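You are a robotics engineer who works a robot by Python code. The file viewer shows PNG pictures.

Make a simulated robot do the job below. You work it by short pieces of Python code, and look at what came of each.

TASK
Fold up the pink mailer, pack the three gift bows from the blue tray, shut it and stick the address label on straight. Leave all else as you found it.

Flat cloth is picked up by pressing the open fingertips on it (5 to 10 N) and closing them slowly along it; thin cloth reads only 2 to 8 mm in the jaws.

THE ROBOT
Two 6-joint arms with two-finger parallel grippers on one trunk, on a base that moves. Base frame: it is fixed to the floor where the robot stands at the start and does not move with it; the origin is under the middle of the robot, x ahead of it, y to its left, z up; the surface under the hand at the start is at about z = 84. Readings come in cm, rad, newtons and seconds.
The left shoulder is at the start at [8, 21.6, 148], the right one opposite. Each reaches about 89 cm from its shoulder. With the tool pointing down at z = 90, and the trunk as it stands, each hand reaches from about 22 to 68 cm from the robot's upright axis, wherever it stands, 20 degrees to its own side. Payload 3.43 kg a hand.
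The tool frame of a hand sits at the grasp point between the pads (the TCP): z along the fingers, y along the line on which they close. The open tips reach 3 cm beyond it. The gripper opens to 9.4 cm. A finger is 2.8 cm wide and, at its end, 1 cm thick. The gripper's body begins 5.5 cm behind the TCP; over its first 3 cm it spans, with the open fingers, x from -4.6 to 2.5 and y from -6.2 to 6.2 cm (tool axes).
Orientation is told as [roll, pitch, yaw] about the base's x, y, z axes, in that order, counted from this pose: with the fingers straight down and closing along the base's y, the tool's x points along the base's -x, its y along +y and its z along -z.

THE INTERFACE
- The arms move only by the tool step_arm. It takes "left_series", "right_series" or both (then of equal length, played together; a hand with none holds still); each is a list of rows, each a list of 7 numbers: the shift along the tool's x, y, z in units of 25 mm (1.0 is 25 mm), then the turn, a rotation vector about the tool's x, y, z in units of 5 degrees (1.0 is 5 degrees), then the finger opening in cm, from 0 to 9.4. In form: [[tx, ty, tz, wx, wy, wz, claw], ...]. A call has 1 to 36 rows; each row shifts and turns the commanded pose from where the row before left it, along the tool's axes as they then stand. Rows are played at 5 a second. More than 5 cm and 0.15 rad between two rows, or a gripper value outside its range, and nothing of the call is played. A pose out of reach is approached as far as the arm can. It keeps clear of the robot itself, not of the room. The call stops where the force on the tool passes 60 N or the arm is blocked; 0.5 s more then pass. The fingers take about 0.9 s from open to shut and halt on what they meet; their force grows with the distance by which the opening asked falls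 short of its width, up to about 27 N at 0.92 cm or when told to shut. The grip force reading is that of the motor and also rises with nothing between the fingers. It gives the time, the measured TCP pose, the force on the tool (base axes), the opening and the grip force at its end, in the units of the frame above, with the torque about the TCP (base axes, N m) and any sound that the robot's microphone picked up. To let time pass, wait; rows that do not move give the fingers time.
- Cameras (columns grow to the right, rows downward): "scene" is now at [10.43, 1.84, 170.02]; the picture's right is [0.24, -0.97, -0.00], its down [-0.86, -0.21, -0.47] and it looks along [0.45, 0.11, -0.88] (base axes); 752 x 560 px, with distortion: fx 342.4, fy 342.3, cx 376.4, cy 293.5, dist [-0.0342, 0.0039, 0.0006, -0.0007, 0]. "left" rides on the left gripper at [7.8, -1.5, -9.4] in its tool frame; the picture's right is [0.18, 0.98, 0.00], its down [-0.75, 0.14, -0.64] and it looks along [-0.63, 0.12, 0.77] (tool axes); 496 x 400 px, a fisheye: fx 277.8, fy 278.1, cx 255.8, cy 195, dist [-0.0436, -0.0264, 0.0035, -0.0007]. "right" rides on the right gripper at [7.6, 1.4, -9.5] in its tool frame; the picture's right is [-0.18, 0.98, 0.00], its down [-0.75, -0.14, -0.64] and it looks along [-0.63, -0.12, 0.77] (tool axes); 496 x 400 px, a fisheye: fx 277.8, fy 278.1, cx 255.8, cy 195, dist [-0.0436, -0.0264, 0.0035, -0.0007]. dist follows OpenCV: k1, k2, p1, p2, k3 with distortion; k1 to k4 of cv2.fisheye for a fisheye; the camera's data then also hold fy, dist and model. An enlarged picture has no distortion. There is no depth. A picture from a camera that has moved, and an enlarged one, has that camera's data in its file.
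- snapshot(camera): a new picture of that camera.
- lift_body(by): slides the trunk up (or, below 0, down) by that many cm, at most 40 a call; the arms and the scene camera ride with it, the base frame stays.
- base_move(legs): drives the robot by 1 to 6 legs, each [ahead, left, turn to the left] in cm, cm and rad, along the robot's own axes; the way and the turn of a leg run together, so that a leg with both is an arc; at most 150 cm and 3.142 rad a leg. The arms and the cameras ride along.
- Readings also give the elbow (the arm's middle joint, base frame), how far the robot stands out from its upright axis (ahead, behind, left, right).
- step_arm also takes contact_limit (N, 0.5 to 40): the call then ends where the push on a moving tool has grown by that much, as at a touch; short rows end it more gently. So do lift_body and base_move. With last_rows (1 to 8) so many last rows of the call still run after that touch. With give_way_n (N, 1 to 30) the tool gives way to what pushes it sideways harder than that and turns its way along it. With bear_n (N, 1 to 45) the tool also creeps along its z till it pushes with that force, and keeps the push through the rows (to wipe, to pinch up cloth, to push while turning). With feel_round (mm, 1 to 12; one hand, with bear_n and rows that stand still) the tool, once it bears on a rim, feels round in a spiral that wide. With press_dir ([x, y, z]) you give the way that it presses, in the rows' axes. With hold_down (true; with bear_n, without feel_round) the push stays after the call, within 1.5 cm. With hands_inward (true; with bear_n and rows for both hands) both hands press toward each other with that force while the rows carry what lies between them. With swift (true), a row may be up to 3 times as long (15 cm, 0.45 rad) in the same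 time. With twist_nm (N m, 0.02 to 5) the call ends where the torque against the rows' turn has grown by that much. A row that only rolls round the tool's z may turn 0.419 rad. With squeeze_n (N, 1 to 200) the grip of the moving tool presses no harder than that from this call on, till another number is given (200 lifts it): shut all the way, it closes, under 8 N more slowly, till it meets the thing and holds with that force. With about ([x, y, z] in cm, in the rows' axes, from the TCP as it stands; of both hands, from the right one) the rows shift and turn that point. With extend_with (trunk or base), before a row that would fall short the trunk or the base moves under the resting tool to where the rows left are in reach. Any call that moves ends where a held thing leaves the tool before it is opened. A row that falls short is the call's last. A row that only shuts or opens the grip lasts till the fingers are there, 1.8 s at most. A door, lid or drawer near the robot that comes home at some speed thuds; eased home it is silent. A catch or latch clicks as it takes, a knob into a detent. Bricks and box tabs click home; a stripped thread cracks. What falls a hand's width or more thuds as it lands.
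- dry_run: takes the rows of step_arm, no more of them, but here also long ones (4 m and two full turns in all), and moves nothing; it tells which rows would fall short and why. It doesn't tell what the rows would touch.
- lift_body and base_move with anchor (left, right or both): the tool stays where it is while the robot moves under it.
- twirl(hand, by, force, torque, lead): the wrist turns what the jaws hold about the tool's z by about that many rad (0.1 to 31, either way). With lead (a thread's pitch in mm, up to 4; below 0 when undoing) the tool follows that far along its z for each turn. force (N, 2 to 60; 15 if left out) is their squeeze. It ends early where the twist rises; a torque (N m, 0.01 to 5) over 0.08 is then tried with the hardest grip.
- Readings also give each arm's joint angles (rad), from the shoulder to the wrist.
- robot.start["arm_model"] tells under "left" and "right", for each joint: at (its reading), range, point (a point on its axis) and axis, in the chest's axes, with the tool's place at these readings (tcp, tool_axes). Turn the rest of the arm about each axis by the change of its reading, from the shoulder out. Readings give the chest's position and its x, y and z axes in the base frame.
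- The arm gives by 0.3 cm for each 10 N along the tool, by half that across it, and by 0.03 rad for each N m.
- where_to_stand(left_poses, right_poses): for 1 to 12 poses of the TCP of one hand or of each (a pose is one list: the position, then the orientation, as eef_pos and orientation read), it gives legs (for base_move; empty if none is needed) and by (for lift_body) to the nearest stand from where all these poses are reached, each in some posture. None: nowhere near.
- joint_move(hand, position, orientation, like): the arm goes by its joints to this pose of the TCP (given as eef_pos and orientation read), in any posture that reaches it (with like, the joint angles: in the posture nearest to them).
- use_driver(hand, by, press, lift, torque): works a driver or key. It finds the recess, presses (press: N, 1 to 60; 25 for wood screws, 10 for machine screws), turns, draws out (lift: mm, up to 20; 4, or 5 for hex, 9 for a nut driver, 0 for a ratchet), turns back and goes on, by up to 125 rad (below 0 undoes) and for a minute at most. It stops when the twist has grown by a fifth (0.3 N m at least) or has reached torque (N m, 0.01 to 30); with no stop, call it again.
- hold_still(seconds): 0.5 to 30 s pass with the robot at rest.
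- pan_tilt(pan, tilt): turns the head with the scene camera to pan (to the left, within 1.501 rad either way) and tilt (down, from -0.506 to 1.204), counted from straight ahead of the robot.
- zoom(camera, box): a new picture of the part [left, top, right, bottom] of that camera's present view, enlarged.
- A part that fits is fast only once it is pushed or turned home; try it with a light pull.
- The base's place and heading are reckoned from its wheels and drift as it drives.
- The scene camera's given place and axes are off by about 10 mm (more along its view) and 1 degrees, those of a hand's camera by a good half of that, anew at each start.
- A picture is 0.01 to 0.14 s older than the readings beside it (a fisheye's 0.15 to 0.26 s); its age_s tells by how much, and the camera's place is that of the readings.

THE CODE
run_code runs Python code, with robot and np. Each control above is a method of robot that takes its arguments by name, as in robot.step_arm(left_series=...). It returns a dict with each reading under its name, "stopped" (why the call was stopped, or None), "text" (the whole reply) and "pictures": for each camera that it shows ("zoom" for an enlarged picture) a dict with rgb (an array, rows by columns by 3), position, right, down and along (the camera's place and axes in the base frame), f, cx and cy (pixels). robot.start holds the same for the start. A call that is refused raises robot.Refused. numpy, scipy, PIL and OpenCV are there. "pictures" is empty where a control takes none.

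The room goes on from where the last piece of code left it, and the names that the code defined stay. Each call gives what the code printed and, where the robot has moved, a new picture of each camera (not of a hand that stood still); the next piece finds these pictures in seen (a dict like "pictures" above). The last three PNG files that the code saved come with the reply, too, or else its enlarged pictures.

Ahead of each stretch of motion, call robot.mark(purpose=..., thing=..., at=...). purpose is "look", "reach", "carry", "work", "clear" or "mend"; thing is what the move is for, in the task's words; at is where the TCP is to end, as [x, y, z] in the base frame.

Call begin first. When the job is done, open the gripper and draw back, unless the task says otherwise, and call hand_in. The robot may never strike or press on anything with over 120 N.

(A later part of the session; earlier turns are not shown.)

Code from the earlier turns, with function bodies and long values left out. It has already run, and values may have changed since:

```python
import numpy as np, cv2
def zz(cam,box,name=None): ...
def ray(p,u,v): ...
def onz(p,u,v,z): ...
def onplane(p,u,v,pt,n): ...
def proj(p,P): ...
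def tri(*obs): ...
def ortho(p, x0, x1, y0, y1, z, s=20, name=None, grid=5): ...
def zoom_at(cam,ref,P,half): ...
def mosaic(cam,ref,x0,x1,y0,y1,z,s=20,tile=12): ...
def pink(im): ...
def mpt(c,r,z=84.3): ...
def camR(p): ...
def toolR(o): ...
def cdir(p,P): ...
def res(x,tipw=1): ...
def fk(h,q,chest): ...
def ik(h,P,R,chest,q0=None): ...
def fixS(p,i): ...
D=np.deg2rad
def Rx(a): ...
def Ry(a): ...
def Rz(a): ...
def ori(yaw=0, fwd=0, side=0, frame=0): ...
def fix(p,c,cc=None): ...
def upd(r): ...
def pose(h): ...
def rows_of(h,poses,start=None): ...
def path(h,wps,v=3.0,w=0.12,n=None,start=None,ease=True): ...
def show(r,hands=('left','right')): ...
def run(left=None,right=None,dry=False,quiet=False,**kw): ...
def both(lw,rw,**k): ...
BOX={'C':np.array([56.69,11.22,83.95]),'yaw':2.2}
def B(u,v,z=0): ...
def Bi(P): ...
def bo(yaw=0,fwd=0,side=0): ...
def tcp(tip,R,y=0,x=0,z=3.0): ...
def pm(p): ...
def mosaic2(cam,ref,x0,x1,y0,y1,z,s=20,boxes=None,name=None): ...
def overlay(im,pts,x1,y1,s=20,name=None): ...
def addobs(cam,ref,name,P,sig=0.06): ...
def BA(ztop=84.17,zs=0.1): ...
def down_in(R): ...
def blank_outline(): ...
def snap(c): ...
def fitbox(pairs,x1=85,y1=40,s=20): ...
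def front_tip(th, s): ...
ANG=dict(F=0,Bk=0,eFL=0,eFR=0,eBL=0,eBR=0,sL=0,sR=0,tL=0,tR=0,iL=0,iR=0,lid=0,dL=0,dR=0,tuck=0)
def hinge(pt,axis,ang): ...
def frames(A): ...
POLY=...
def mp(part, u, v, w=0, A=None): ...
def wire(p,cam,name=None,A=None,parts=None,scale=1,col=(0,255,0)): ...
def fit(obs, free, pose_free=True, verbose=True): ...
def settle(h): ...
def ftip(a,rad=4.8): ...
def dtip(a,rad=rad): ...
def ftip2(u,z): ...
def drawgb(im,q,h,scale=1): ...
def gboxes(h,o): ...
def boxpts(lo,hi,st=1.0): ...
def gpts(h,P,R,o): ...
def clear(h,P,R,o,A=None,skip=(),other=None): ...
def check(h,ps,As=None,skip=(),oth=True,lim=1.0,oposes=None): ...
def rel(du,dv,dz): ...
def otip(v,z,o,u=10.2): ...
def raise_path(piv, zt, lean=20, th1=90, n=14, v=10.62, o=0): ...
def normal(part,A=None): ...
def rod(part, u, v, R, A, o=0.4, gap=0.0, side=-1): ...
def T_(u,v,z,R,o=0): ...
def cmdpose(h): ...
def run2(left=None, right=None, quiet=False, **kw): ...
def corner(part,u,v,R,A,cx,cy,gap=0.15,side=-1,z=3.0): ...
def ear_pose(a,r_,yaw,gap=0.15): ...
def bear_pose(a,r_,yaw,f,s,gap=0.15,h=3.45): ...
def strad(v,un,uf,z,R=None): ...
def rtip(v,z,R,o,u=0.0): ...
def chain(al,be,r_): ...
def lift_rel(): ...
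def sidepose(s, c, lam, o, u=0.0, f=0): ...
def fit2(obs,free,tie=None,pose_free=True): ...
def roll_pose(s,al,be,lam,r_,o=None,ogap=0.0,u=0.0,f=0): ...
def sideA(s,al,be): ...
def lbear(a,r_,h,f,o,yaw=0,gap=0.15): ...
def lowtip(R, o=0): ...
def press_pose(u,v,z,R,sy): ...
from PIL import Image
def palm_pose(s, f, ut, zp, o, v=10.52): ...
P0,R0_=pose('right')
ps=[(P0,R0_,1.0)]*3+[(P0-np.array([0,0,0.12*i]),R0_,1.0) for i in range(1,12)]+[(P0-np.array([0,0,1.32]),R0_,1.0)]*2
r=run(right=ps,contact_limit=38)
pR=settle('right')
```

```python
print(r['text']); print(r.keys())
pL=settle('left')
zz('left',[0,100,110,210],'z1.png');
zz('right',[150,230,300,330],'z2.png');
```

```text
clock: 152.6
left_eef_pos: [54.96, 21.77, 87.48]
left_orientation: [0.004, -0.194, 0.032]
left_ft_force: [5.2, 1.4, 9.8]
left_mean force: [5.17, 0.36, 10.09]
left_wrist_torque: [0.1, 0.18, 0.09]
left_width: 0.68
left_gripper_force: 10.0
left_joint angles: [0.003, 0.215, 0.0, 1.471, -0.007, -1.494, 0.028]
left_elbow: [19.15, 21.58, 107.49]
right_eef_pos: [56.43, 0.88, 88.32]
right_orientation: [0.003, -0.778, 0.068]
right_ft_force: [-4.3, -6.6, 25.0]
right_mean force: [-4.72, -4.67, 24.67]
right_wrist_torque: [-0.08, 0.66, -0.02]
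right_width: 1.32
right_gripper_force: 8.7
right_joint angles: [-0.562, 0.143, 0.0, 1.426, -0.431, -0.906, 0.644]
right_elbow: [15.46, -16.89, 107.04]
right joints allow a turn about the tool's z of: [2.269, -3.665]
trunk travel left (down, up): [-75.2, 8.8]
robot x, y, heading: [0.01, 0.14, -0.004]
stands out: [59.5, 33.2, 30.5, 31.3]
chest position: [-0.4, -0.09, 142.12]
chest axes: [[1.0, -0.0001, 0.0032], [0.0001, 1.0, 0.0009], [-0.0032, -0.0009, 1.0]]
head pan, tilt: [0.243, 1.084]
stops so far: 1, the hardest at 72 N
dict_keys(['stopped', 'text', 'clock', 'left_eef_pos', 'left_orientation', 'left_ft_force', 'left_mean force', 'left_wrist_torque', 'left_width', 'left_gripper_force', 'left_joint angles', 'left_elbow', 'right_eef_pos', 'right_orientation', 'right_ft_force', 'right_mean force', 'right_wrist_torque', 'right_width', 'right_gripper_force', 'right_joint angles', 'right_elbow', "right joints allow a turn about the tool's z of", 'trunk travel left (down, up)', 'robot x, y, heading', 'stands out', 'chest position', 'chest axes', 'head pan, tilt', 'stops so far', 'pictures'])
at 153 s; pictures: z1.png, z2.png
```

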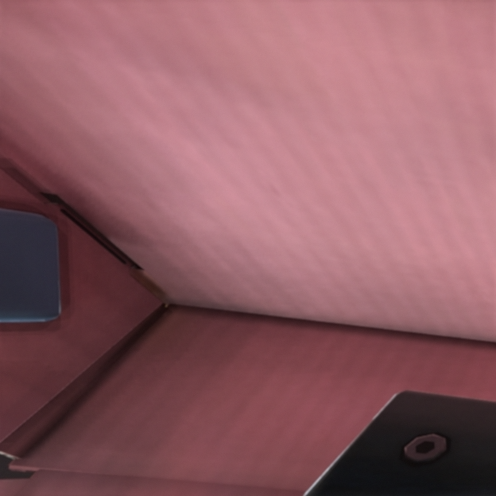

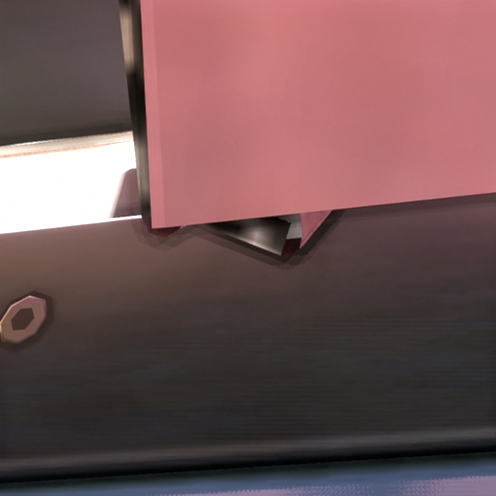

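```python
print(POLY['tR'],POLY['iR'],POLY['sR'],POLY['eFR'],POLY['base'])
z2=zz('right',[170,255,250,310],'z2.png'); z1=zz('left',[0,125,55,180],'z1.png')
print(z2['rgb'].shape)
```

```text
[[(-6.4, -17.2), (-6.4, -17.85), (6.4, -17.85), (6.4, -17.2)]] [[(-6.4, -17.85), (-6.08, -23.9), (-4.8, -23.9), (-4.6, -24.2), (-2.4, -24.2), (-2.2, -23.9), (2.2, -23.9), (2.4, -24.2), (4.6, -24.2), (4.8, -23.9), (6.08, -23.9), (6.4, -17.85)]] [[(-6.78, -10.85), (-6.78, -17.2), (6.78, -17.2), (6.78, -10.85)]] [[(-6.95, -10.58), (-6.98, -16.3), (-7.35, -16.7), (-11.22, -16.7), (-12.48, -14.3), (-12.72, -10.58)]] [[(-6.7, -10.85), (6.7, -10.85), (6.7, 10.85), (-6.7, 10.85)], [(2.13, 9.979999999999999), (4.87, 9.979999999999999), (4.87, 10.42), (2.13, 10.42)], [(2.13, -10.42), (4.87, -10.42), (4.87, -9.979999999999999), (2.13, -9.979999999999999)], [(-4.87, 9.979999999999999), (-2.13, 9.979999999999999), (-2.13, 10.42), (-4.87, 10.42)], [(-4.87, -10.42), (-2.13, -10.42), (-2.13, -9.979999999999999), (-4.87, -9.979999999999999)]]
(496, 496, 3)
at 153 s; pictures: z2.png, z1.png
```

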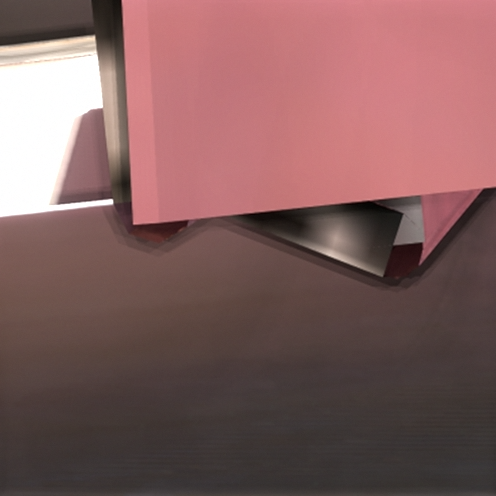

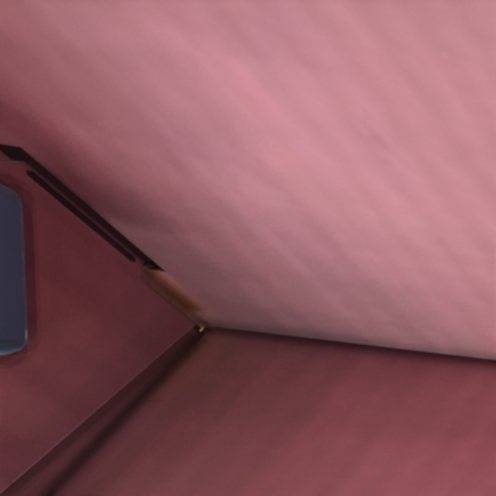

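```python
q=fix(z2,'right'); nU=Rz(BOX['yaw'])@np.array([1,0,0.])
for nm,px,uu in [('strip top inner',(383,276),-6.4),('strip under inner',(403,213),-6.4),('crease top',(418,272),-6.4),('F corner',(133,223),-7.3),('F top r',(490,188),-7.3),('outer top',(160,240),-6.78)]:
    print(nm,Bi(onplane(q,*px,B(uu,0,0),nU)).round(2))
P,R=pose('right'); print('palm edge',Bi(P+R@np.array([2.5,0,-5.45])).round(2))
q=fix(z1,'left'); nV=Rz(BOX['yaw'])@np.array([0,1,0.])
for px in [(27,168),(135,263),(143,268),(158,268),(20,148),(145,280),(197,328),(0,160)]:
    print(px,Bi(onplane(q,*px,B(0,-10.1,0),nV)).round(2),Bi(onz(q,*px,84.31)).round(2))
```

```text
strip top inner [ -6.4  -10.16   6.49]
strip under inner [ -6.4  -10.07   6.31]
crease top [ -6.4  -10.05   6.49]
F corner [ -7.3  -10.52   6.1 ]
F top r [-7.3  -9.65  6.11]
outer top [ -6.78 -10.67   6.25]
palm edge [ -4.59 -10.54   6.46]
(27, 168) [  2.85 -10.1    0.21] [  2.9  -10.2    0.15]
(135, 263) [  4.95 -10.1    0.24] [  5.05 -10.26   0.15]
(143, 268) [  5.09 -10.1    0.22] [  5.17 -10.21   0.15]
(158, 268) [  5.24 -10.1    0.03] [ 5.11 -9.89  0.15]
(20, 148) [  2.56 -10.1    0.03] [ 2.45 -9.9   0.15]
(145, 280) [  5.28 -10.1    0.36] [  5.53 -10.48   0.15]
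(197, 328) [  6.56 -10.1    0.42] [  6.91 -10.59   0.15]
(0, 160) [  2.58 -10.1    0.39] [  2.8  -10.53   0.15]
at 153 s; pictures: none, as the robot has not moved
```

```python
P0,R0_=pose('right'); dv=Rz(BOX['yaw'])@np.array([0.15,-0.4,0])
ps=[(P0+dv*min(1,i/3)-np.array([0,0,0.1*i]),R0_,1.0) for i in range(1,8)]; ps+=[ps[-1]]*3
r=run(right=ps)
print(r['right_mean force'])
pR=settle('right'); print(Bi(pose('right')[0]))
z2=zz('right',[170,255,250,310],'z2.png'); z1=zz('left',[0,125,55,180],'z1.png')
```

```text
stopped: None | clock 154.7 | chest z 141.99
left [55.01, 21.95, 87.59] [  0.  -11.3   1.9] F [5.6, -1.2, 8.5] T [0.02, 0.13, 0.12] w 0.68 g 9.0
right [56.37, 1.01, 88.28] [  0.5 -43.8   3.6] F [-9.1, 1.2, 34.4] T [-0.13, 1.16, -0.14] w 1.32 g 9.5
  > right joints allow a turn about the tool's z of: [2.269, -3.665]
  > stops so far: 1, the hardest at 72 N
[-9.03, 0.68, 34.83]
[  0.91354012 -10.5471741    4.22      ]
at 155 s; pictures: scene, z2.png, z1.png
```

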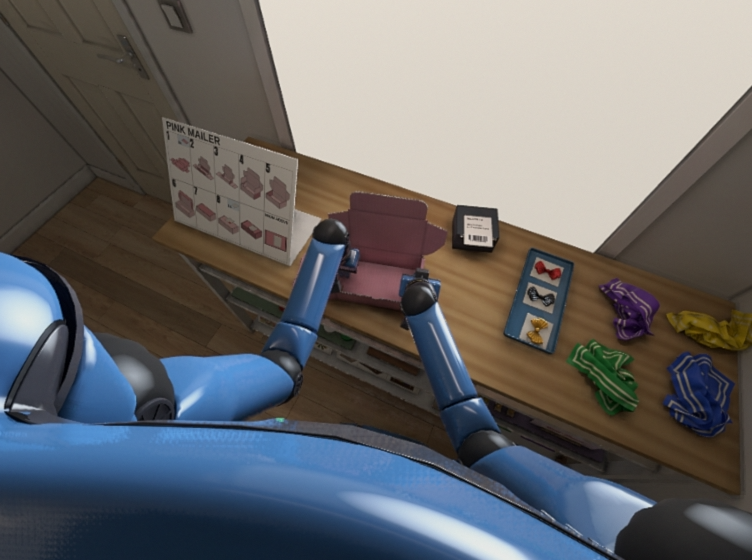

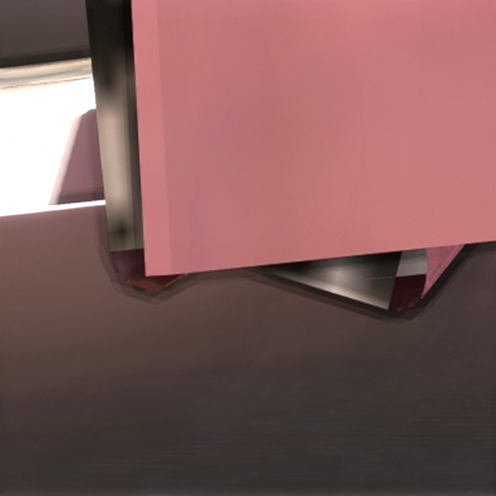

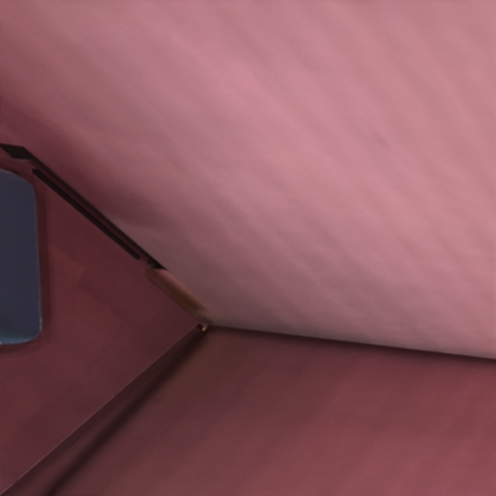

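```python
import glob,os
print(sorted(glob.glob('*.png'),key=os.path.getmtime)[-60:])
a=zz('left',[0,135,36,171],'z1.png')
b=zz('left',[430,60,496,160],'z2.png')
c=zz('scene',[305,215,345,275],'z3.png')
```

```text
['card.png', 'blank.png', 'c1.png', 'c2.png', 'c3.png', 'o1.png', 'o2.png', 'o3.png', 'm_scene.png', 'm_left.png', 'm_right.png', 'c.png', 'a.png', 'b.png', 'cur_scene.png', 'cur_left.png', 'cur_right.png', 'z2.png', 'z1.png']
at 155 s; pictures: z1.png, z2.png, z3.png
```

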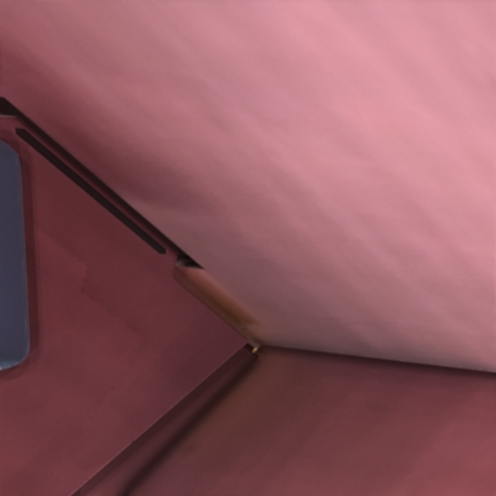

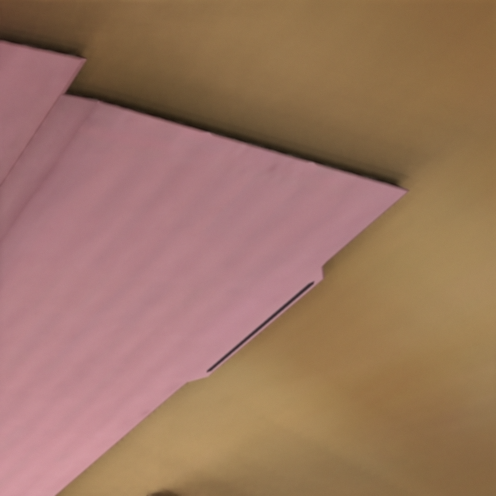

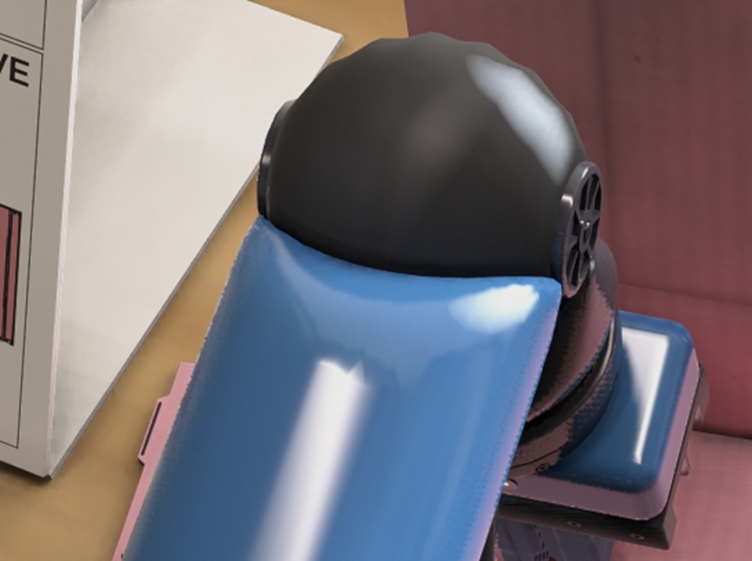

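```python
a=zz('left',[0,122,56,178])
im=a['rgb'][110:310,0:200].astype(float)
im=np.clip(im*2.2,0,255).astype(np.uint8)
im=cv2.resize(im,None,fx=5,fy=5,interpolation=cv2.INTER_CUBIC)
for i in range(0,1000,100):
    cv2.line(im,(i,0),(i,12),(255,255,0),1); cv2.line(im,(0,i),(12,i),(255,255,0),1)
Image.fromarray(im).save('z1.png')
b=zz('left',[440,100,490,150]); Image.fromarray(b['rgb']).resize((992,992),Image.BICUBIC).save('z2.png')
print(Bi(fix(a,'left')['position']))
```

```text
[-7.49055051  9.61373166 11.40518136]
at 155 s; pictures: z1.png, z2.png
```

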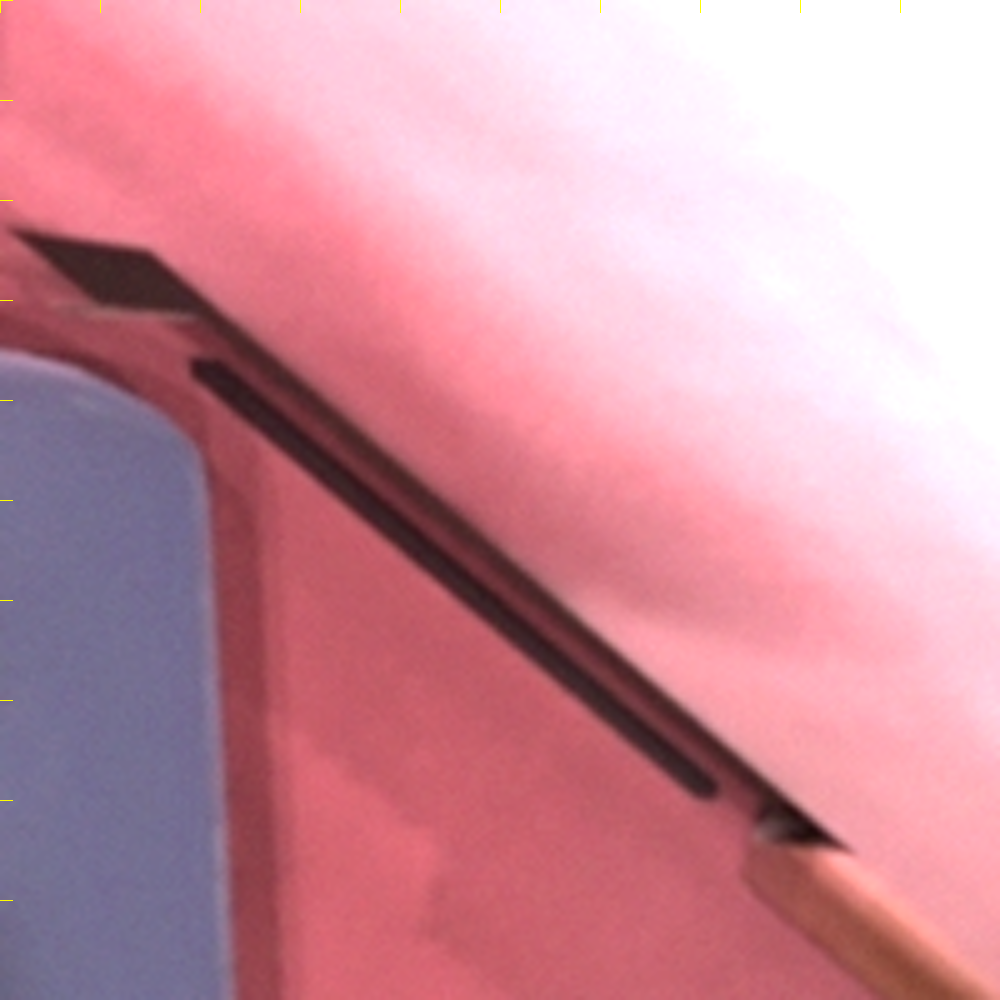

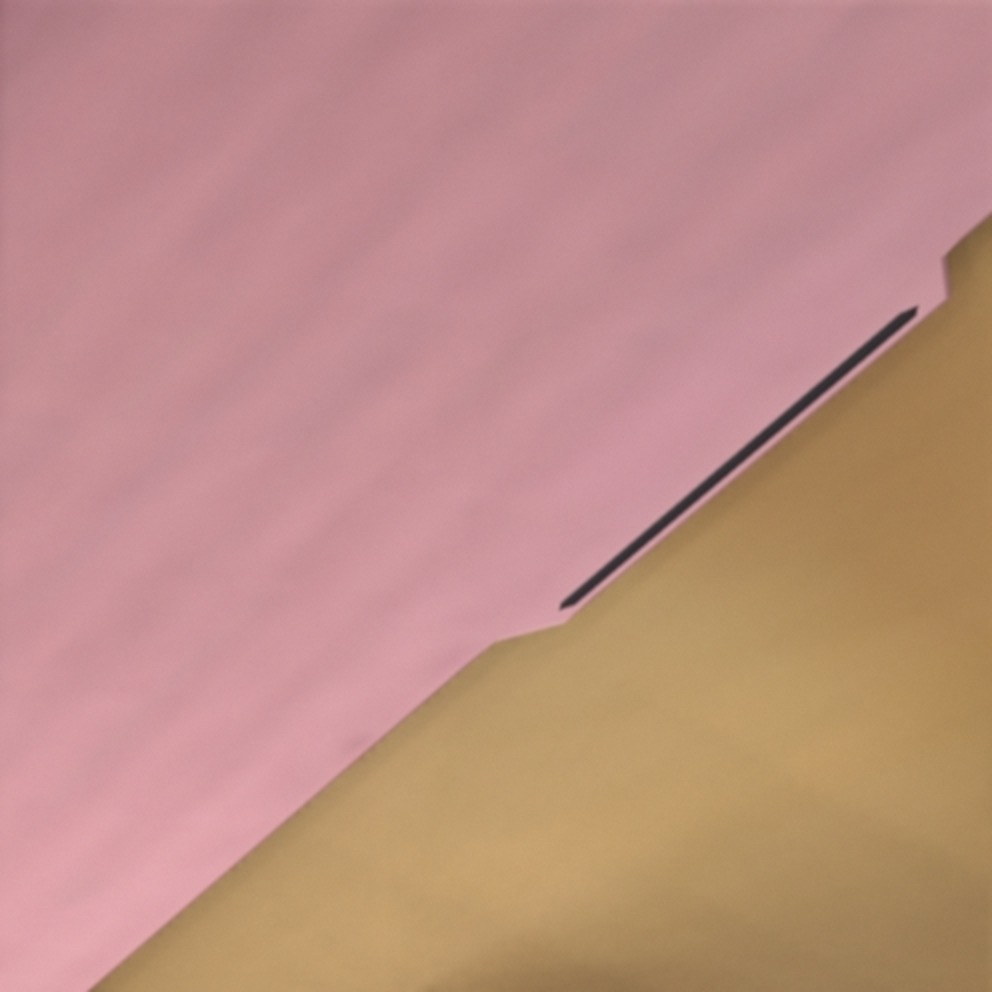

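```python
q=fix(a,'left'); cv_=lambda x,y:((x+.5)/5-.5,110+(y+.5)/5-.5)
sl={k:Bi(onz(q,*cv_(*v),84.31)) for k,v in dict(farL=(8,229),nearL=(150,250),nearR=(855,853)).items()}
print(sl); uc=(sl['nearL'][0]+sl['nearR'][0])/2
def pair(p1,p2):
    best=None
    for v in np.arange(-10.6,-9.4,0.005):
        A_=Bi(onplane(q,*cv_(*p1),B(0,v,0),nV)); B_=Bi(onplane(q,*cv_(*p2),B(0,v,0),nV))
        e=abs((A_[0]+B_[0])/2-uc)
        if best is None or e<best[0]: best=(e,A_.round(2),B_.round(2))
    return best[1:]
print('stripe',pair((200,366),(708,793)))
print('tab tip',pair((200,318),(768,798)))
print('shoulder',pair((48,307),(745,875)))
```

```text
{'farL': array([  2.46995019, -10.32336731,   0.15      ]), 'nearL': array([ 2.4716866 , -9.87456914,  0.15      ]), 'nearR': array([ 5.21891153, -9.82117132,  0.15      ])}
stripe (array([ 2.86, -9.94,  0.3 ]), array([ 4.83, -9.94,  0.28]))
tab tip (array([ 2.74, -9.93,  0.18]), array([ 4.96, -9.93,  0.14]))
shoulder (array([ 2.53, -9.97,  0.46]), array([ 5.16, -9.97,  0.41]))
at 155 s; pictures: none, as the robot has not moved
```

```python
q=fix(z2,'right')
for nm,px,uu in [('strip top inner',(388,308),-6.4),('strip top outer',(275,268),-6.4),('crease top',(421,303),-6.4),('F corner',(146,275),-7.3),('F top r',(490,241),-7.3),('outer top',(150,290),-6.78)]:
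    print(nm,Bi(onplane(q,*px,B(uu,0,0),nU)).round(2))
P,R=pose('right'); print('palm edge',Bi(P+R@np.array([2.5,0,-5.45])).round(2))
zs=zz('scene',[400,250,430,275],'z1.png')
zl=zz('left',[0,150,80,230],'z2.png')
wire(zl,'left','z3.png',A={**ANG,'tR':65,'iR':115},scale=2);
```

```text
strip top inner [ -6.4  -10.25   6.55]
strip top outer [ -6.4  -10.58   6.4 ]
crease top [ -6.4  -10.15   6.55]
F corner [ -7.3  -10.62   6.2 ]
F top r [-7.3  -9.76  6.21]
outer top [ -6.78 -10.82   6.35]
palm edge [ -4.67 -10.61   6.39]
at 155 s; pictures: z1.png, z2.png, z3.png
```

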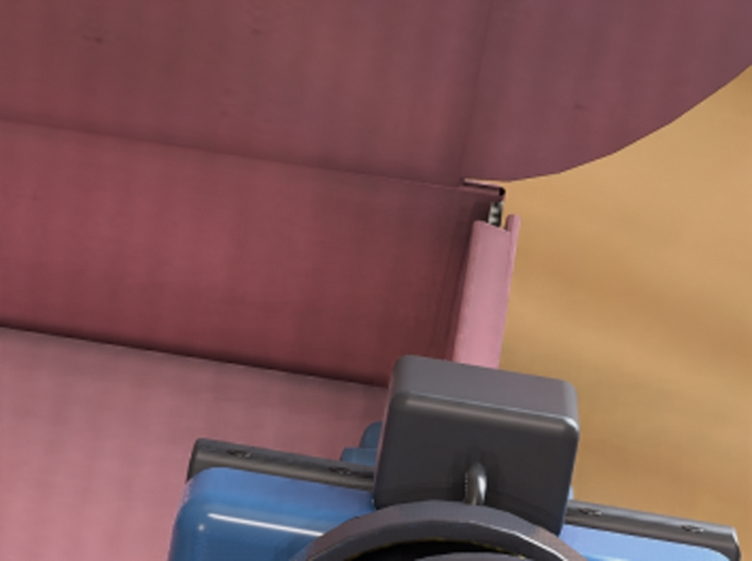

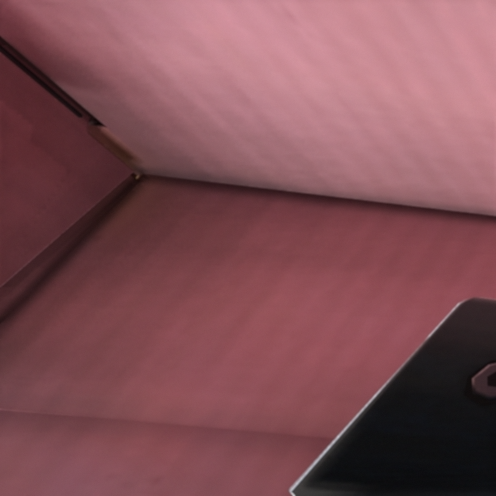

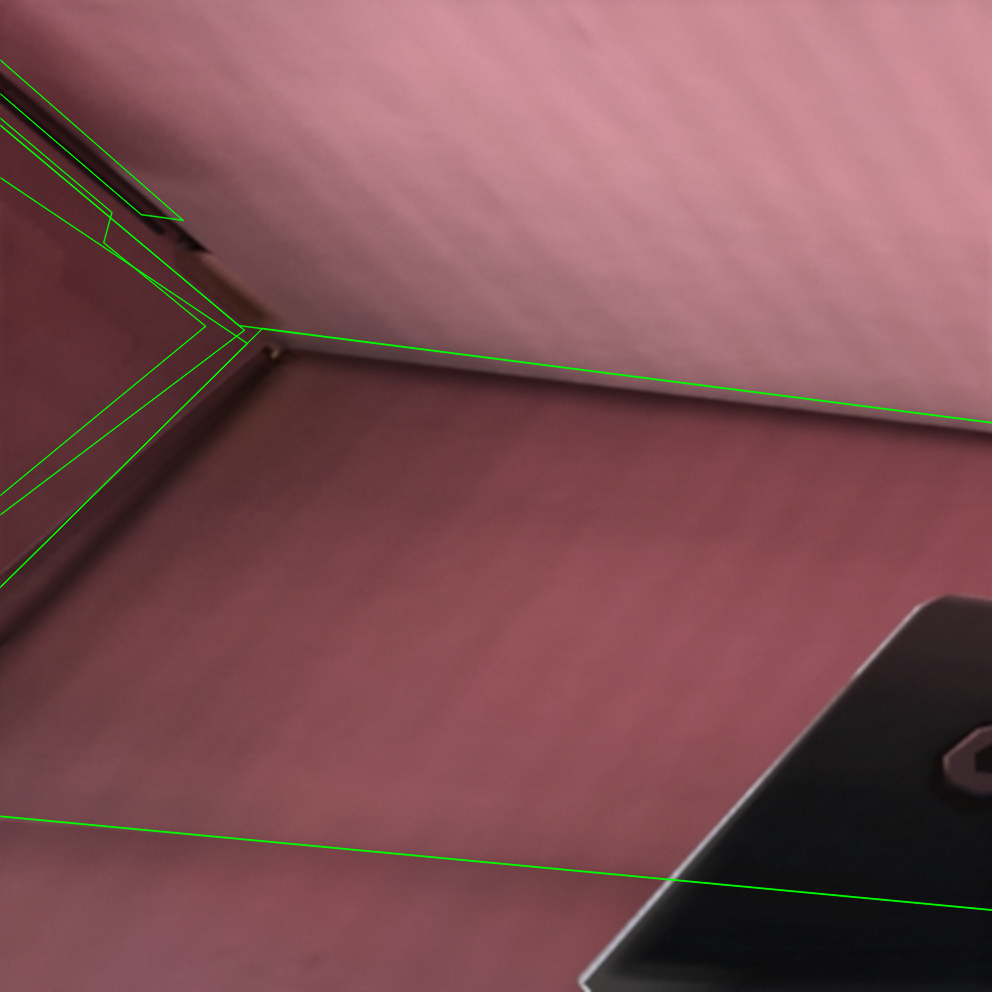

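```python
P0,R0_=pose('right')
ps=[(P0,R0_,1.5)]*4+[(P0-np.array([0,0,0.1*i]),R0_,1.5) for i in range(1,5)]; ps+=[ps[-1]]*3
r=run(right=ps)
print(r['right_mean force'])
pR=settle('right'); print(Bi(pose('right')[0]))
z2=zz('right',[170,255,250,310],'z2.png')
def slotview(name='z1.png'):
    a=zz('left',[0,122,56,178]); im=np.clip(a['rgb'][90:330,0:240].astype(float)*2,0,255).astype(np.uint8)
    Image.fromarray(cv2.resize(im,None,fx=3,fy=3,interpolation=cv2.INTER_CUBIC)).save(name); return a
a=slotview()
```

```text
stopped: None | clock 158.0 | chest z 142.0
left [55.01, 21.96, 87.59] [  0.1 -11.4   1.9] F [4.8, -0.6, 8.7] T [0.07, 0.1, 0.13] w 0.69 g 10.1
right [56.49, 1.11, 88.06] [  1.1 -42.3   3.6] F [-4.9, 1.1, 37.8] T [-0.09, 1.93, -0.04] w 1.49 g 0.6
  > right joints allow a turn about the tool's z of: [2.269, -3.665]
  > stops so far: 1, the hardest at 72 N
[-5.35, 1.31, 38.17]
[  1.09273878 -10.5814938    3.817     ]
at 158 s; pictures: scene, z2.png, z1.png
```

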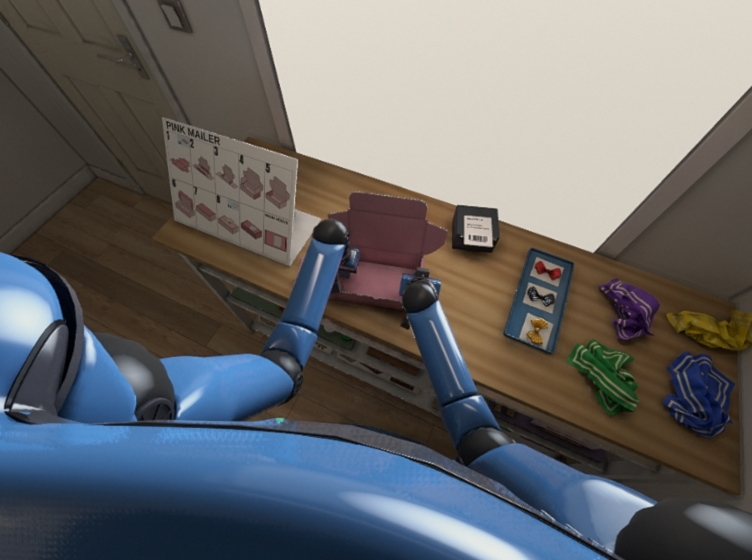

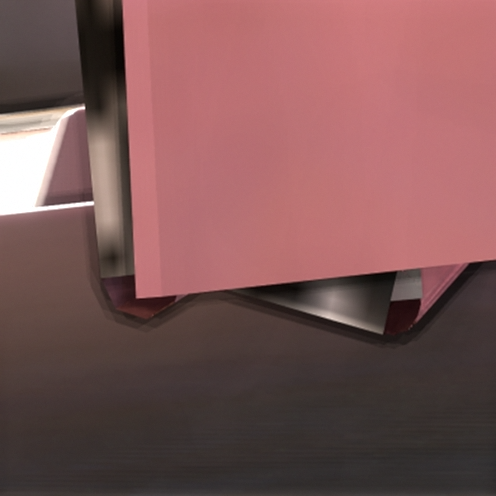

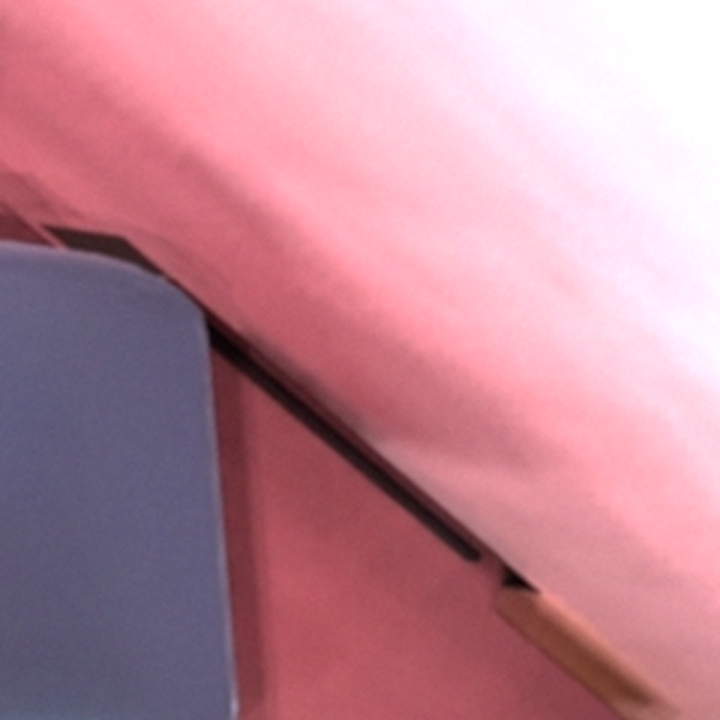

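```python
a=zz('left',[0,132,40,172])
im=np.clip(a['rgb'][60:310,0:250].astype(float)*2.2,0,255).astype(np.uint8)
im=cv2.resize(im,None,fx=4,fy=4,interpolation=cv2.INTER_CUBIC)
Image.fromarray(im).save('z1.png')
b=zz('left',[452,108,492,148]); Image.fromarray(cv2.resize(b['rgb'][40:340,100:400],None,fx=3,fy=3,interpolation=cv2.INTER_CUBIC)).save('z2.png')
c=zz('left',[235,10,295,85],'z3.png')
print(a['f'],b['f'])
```

```text
932.9 1107.7
at 158 s; pictures: z1.png, z2.png, z3.png
```

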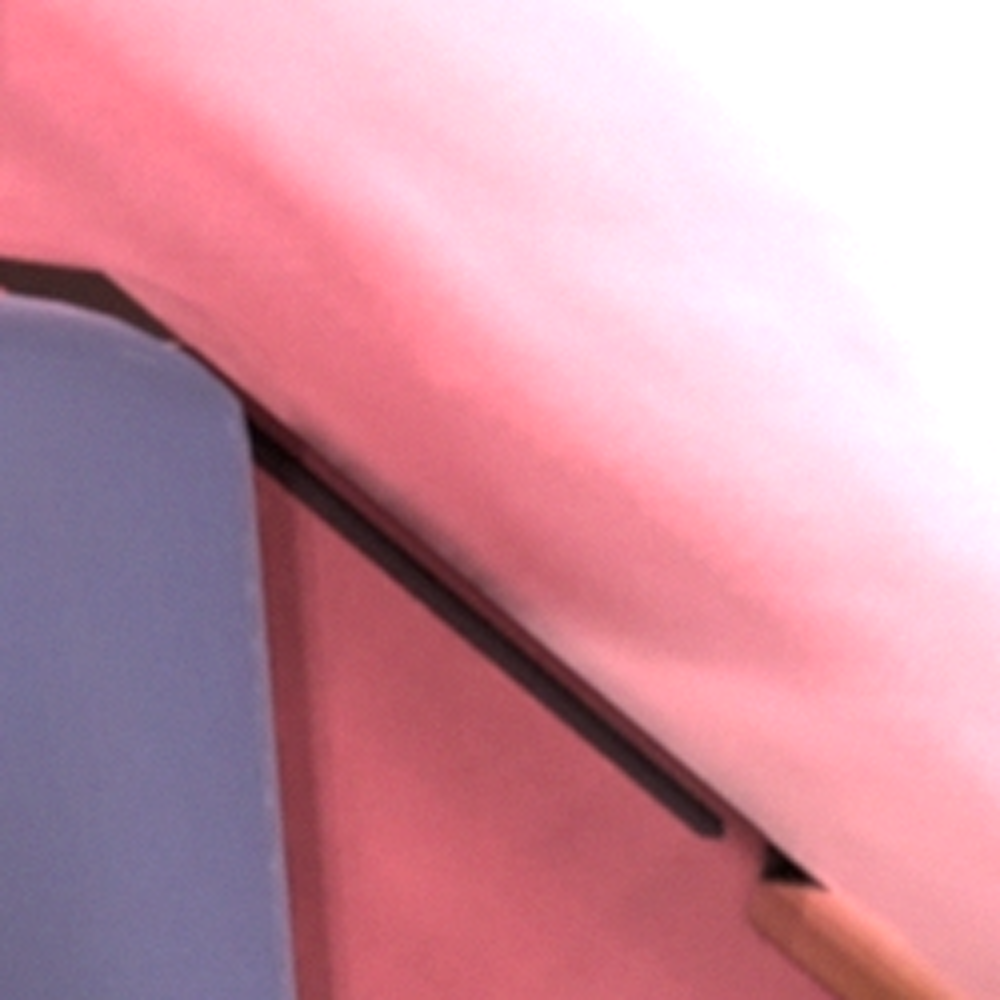

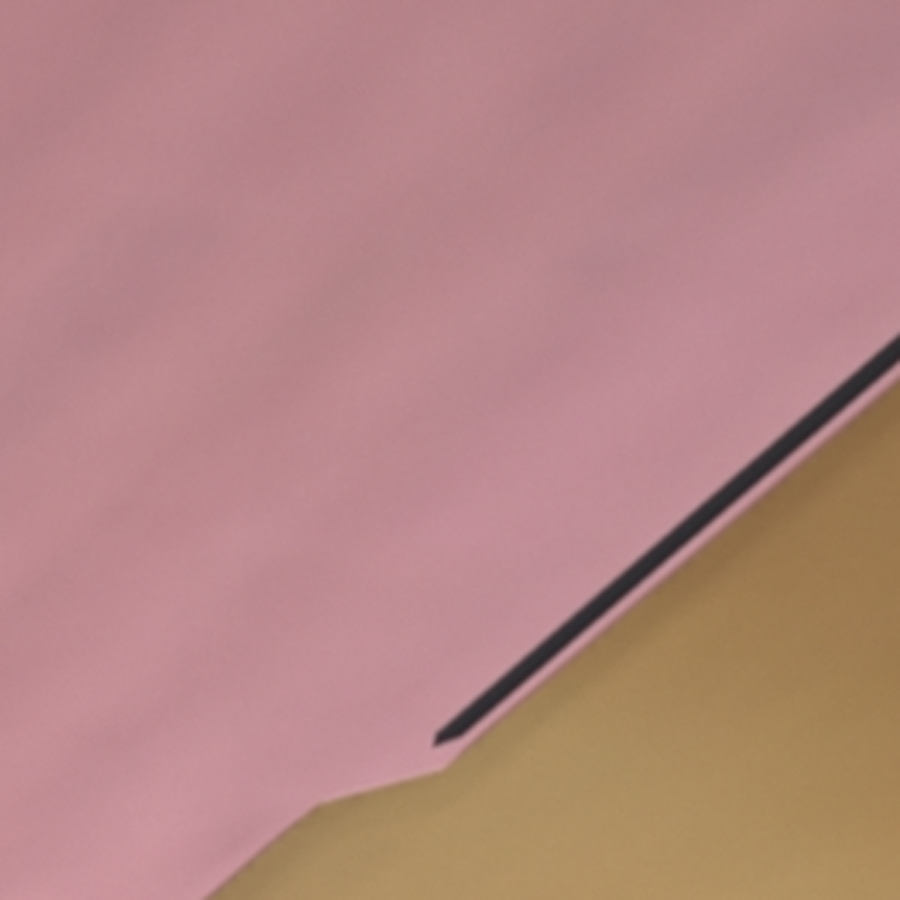

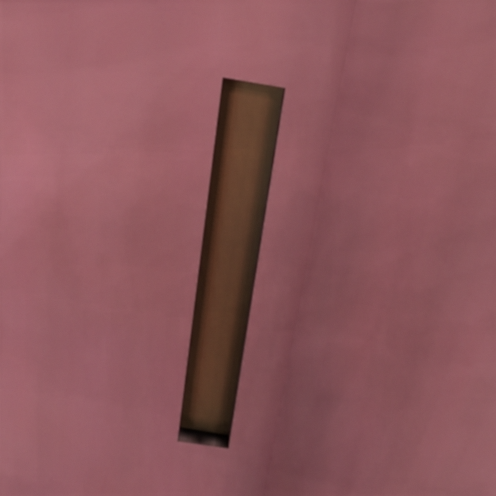

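```python
zs=zz('scene',[320,180,450,320],'z1.png')
pR=settle('right'); pL=settle('left')
wire(pR,'right','z2.png',A={**ANG,'tR':70,'iR':110},scale=2,parts=['F','eFR','base','sR','tR']);
wire(zs,'scene','z3.png',A={**ANG,'tR':70,'iR':110},scale=1.5);
```

```text
at 158 s; pictures: z1.png, z2.png, z3.png
```

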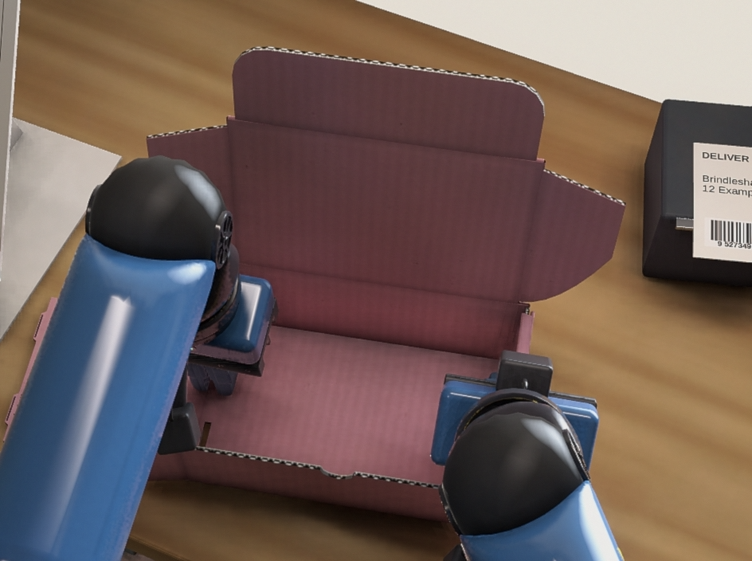

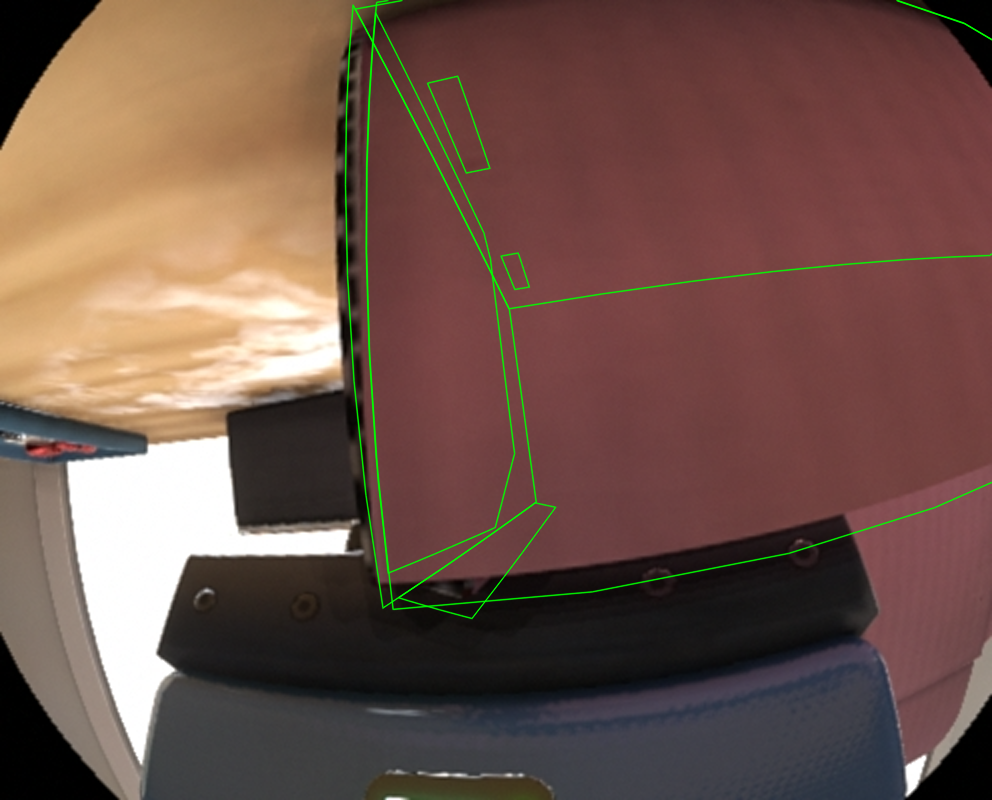

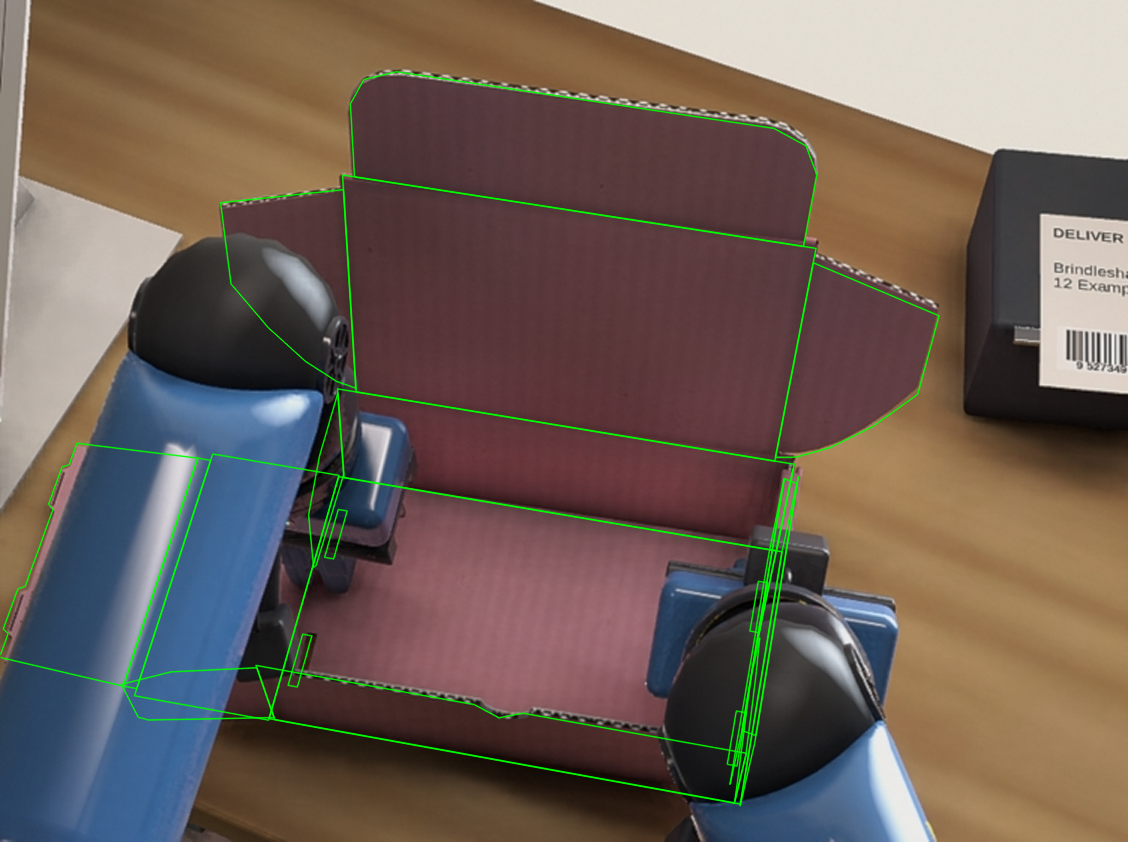

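```python
print(POLY['F'],POLY['Bk'],POLY['lid'],POLY['dR'],POLY['tuck'])
cva=lambda x,y:((x+.5)/4-.5,60+(y+.5)/4-.5)
obs=[(c,'left','base',-4.87,9.98,223,78),(c,'left','base',-4.87,10.42,285,88),(c,'left','base',-2.13,10.42,229,447),(c,'left','base',-2.13,9.98,178,441),
 (a,'left','base',2.13,-9.98,*cva(103,273)),(a,'left','base',4.87,-9.98,*cva(828,888)),
 (zs,'scene','lid',25.98,9.7,228,117),(zs,'scene','lid',25.98,-9.7,545,161),(zs,'scene','Bk',13.0,-10.58,530,304)]
fit2(obs,['Bk','lid'])
zf=zz('scene',[325,270,415,315],'z1.png')
wire(zf,'scene','z2.png',scale=1.5,parts=['F','base']);
zr=zz('right',[140,0,300,310]); wire(zr,'right','z3.png',A={**ANG,'tR':70,'iR':110},scale=2,parts=['F','sR']);
```

```text
[[(-6.7, -10.58), (-12.98, -10.58), (-12.98, -1.05), (-11.95, 0), (-12.98, 1.05), (-12.98, 10.58), (-6.7, 10.58)]] [[(6.7, -10.58), (13, -10.58), (13, 10.58), (6.7, 10.58)]] [[(13, -9.7), (25.98, -9.7), (25.98, 9.7), (13, 9.7)]] [[(13.25, -9.7), (13.5, -10.6), (14.5, -12.0), (16.3, -13.6), (18.7, -15.1), (23.4, -15.1), (25.2, -9.7)]] [[(25.98, -9.2), (29.7, -9.2), (31.0, -8.6), (31.6, -7.3), (31.6, 7.3), (31.0, 8.6), (29.7, 9.2), (25.98, 9.2)]]
C [54.92 11.48 84.16] yaw 4.63 {'Bk': 83.5, 'lid': 0.1} res [0.04 0.06 0.05 0.02 0.07 0.1  0.08 0.11 0.04]
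at 158 s; pictures: z1.png, z2.png, z3.png
```

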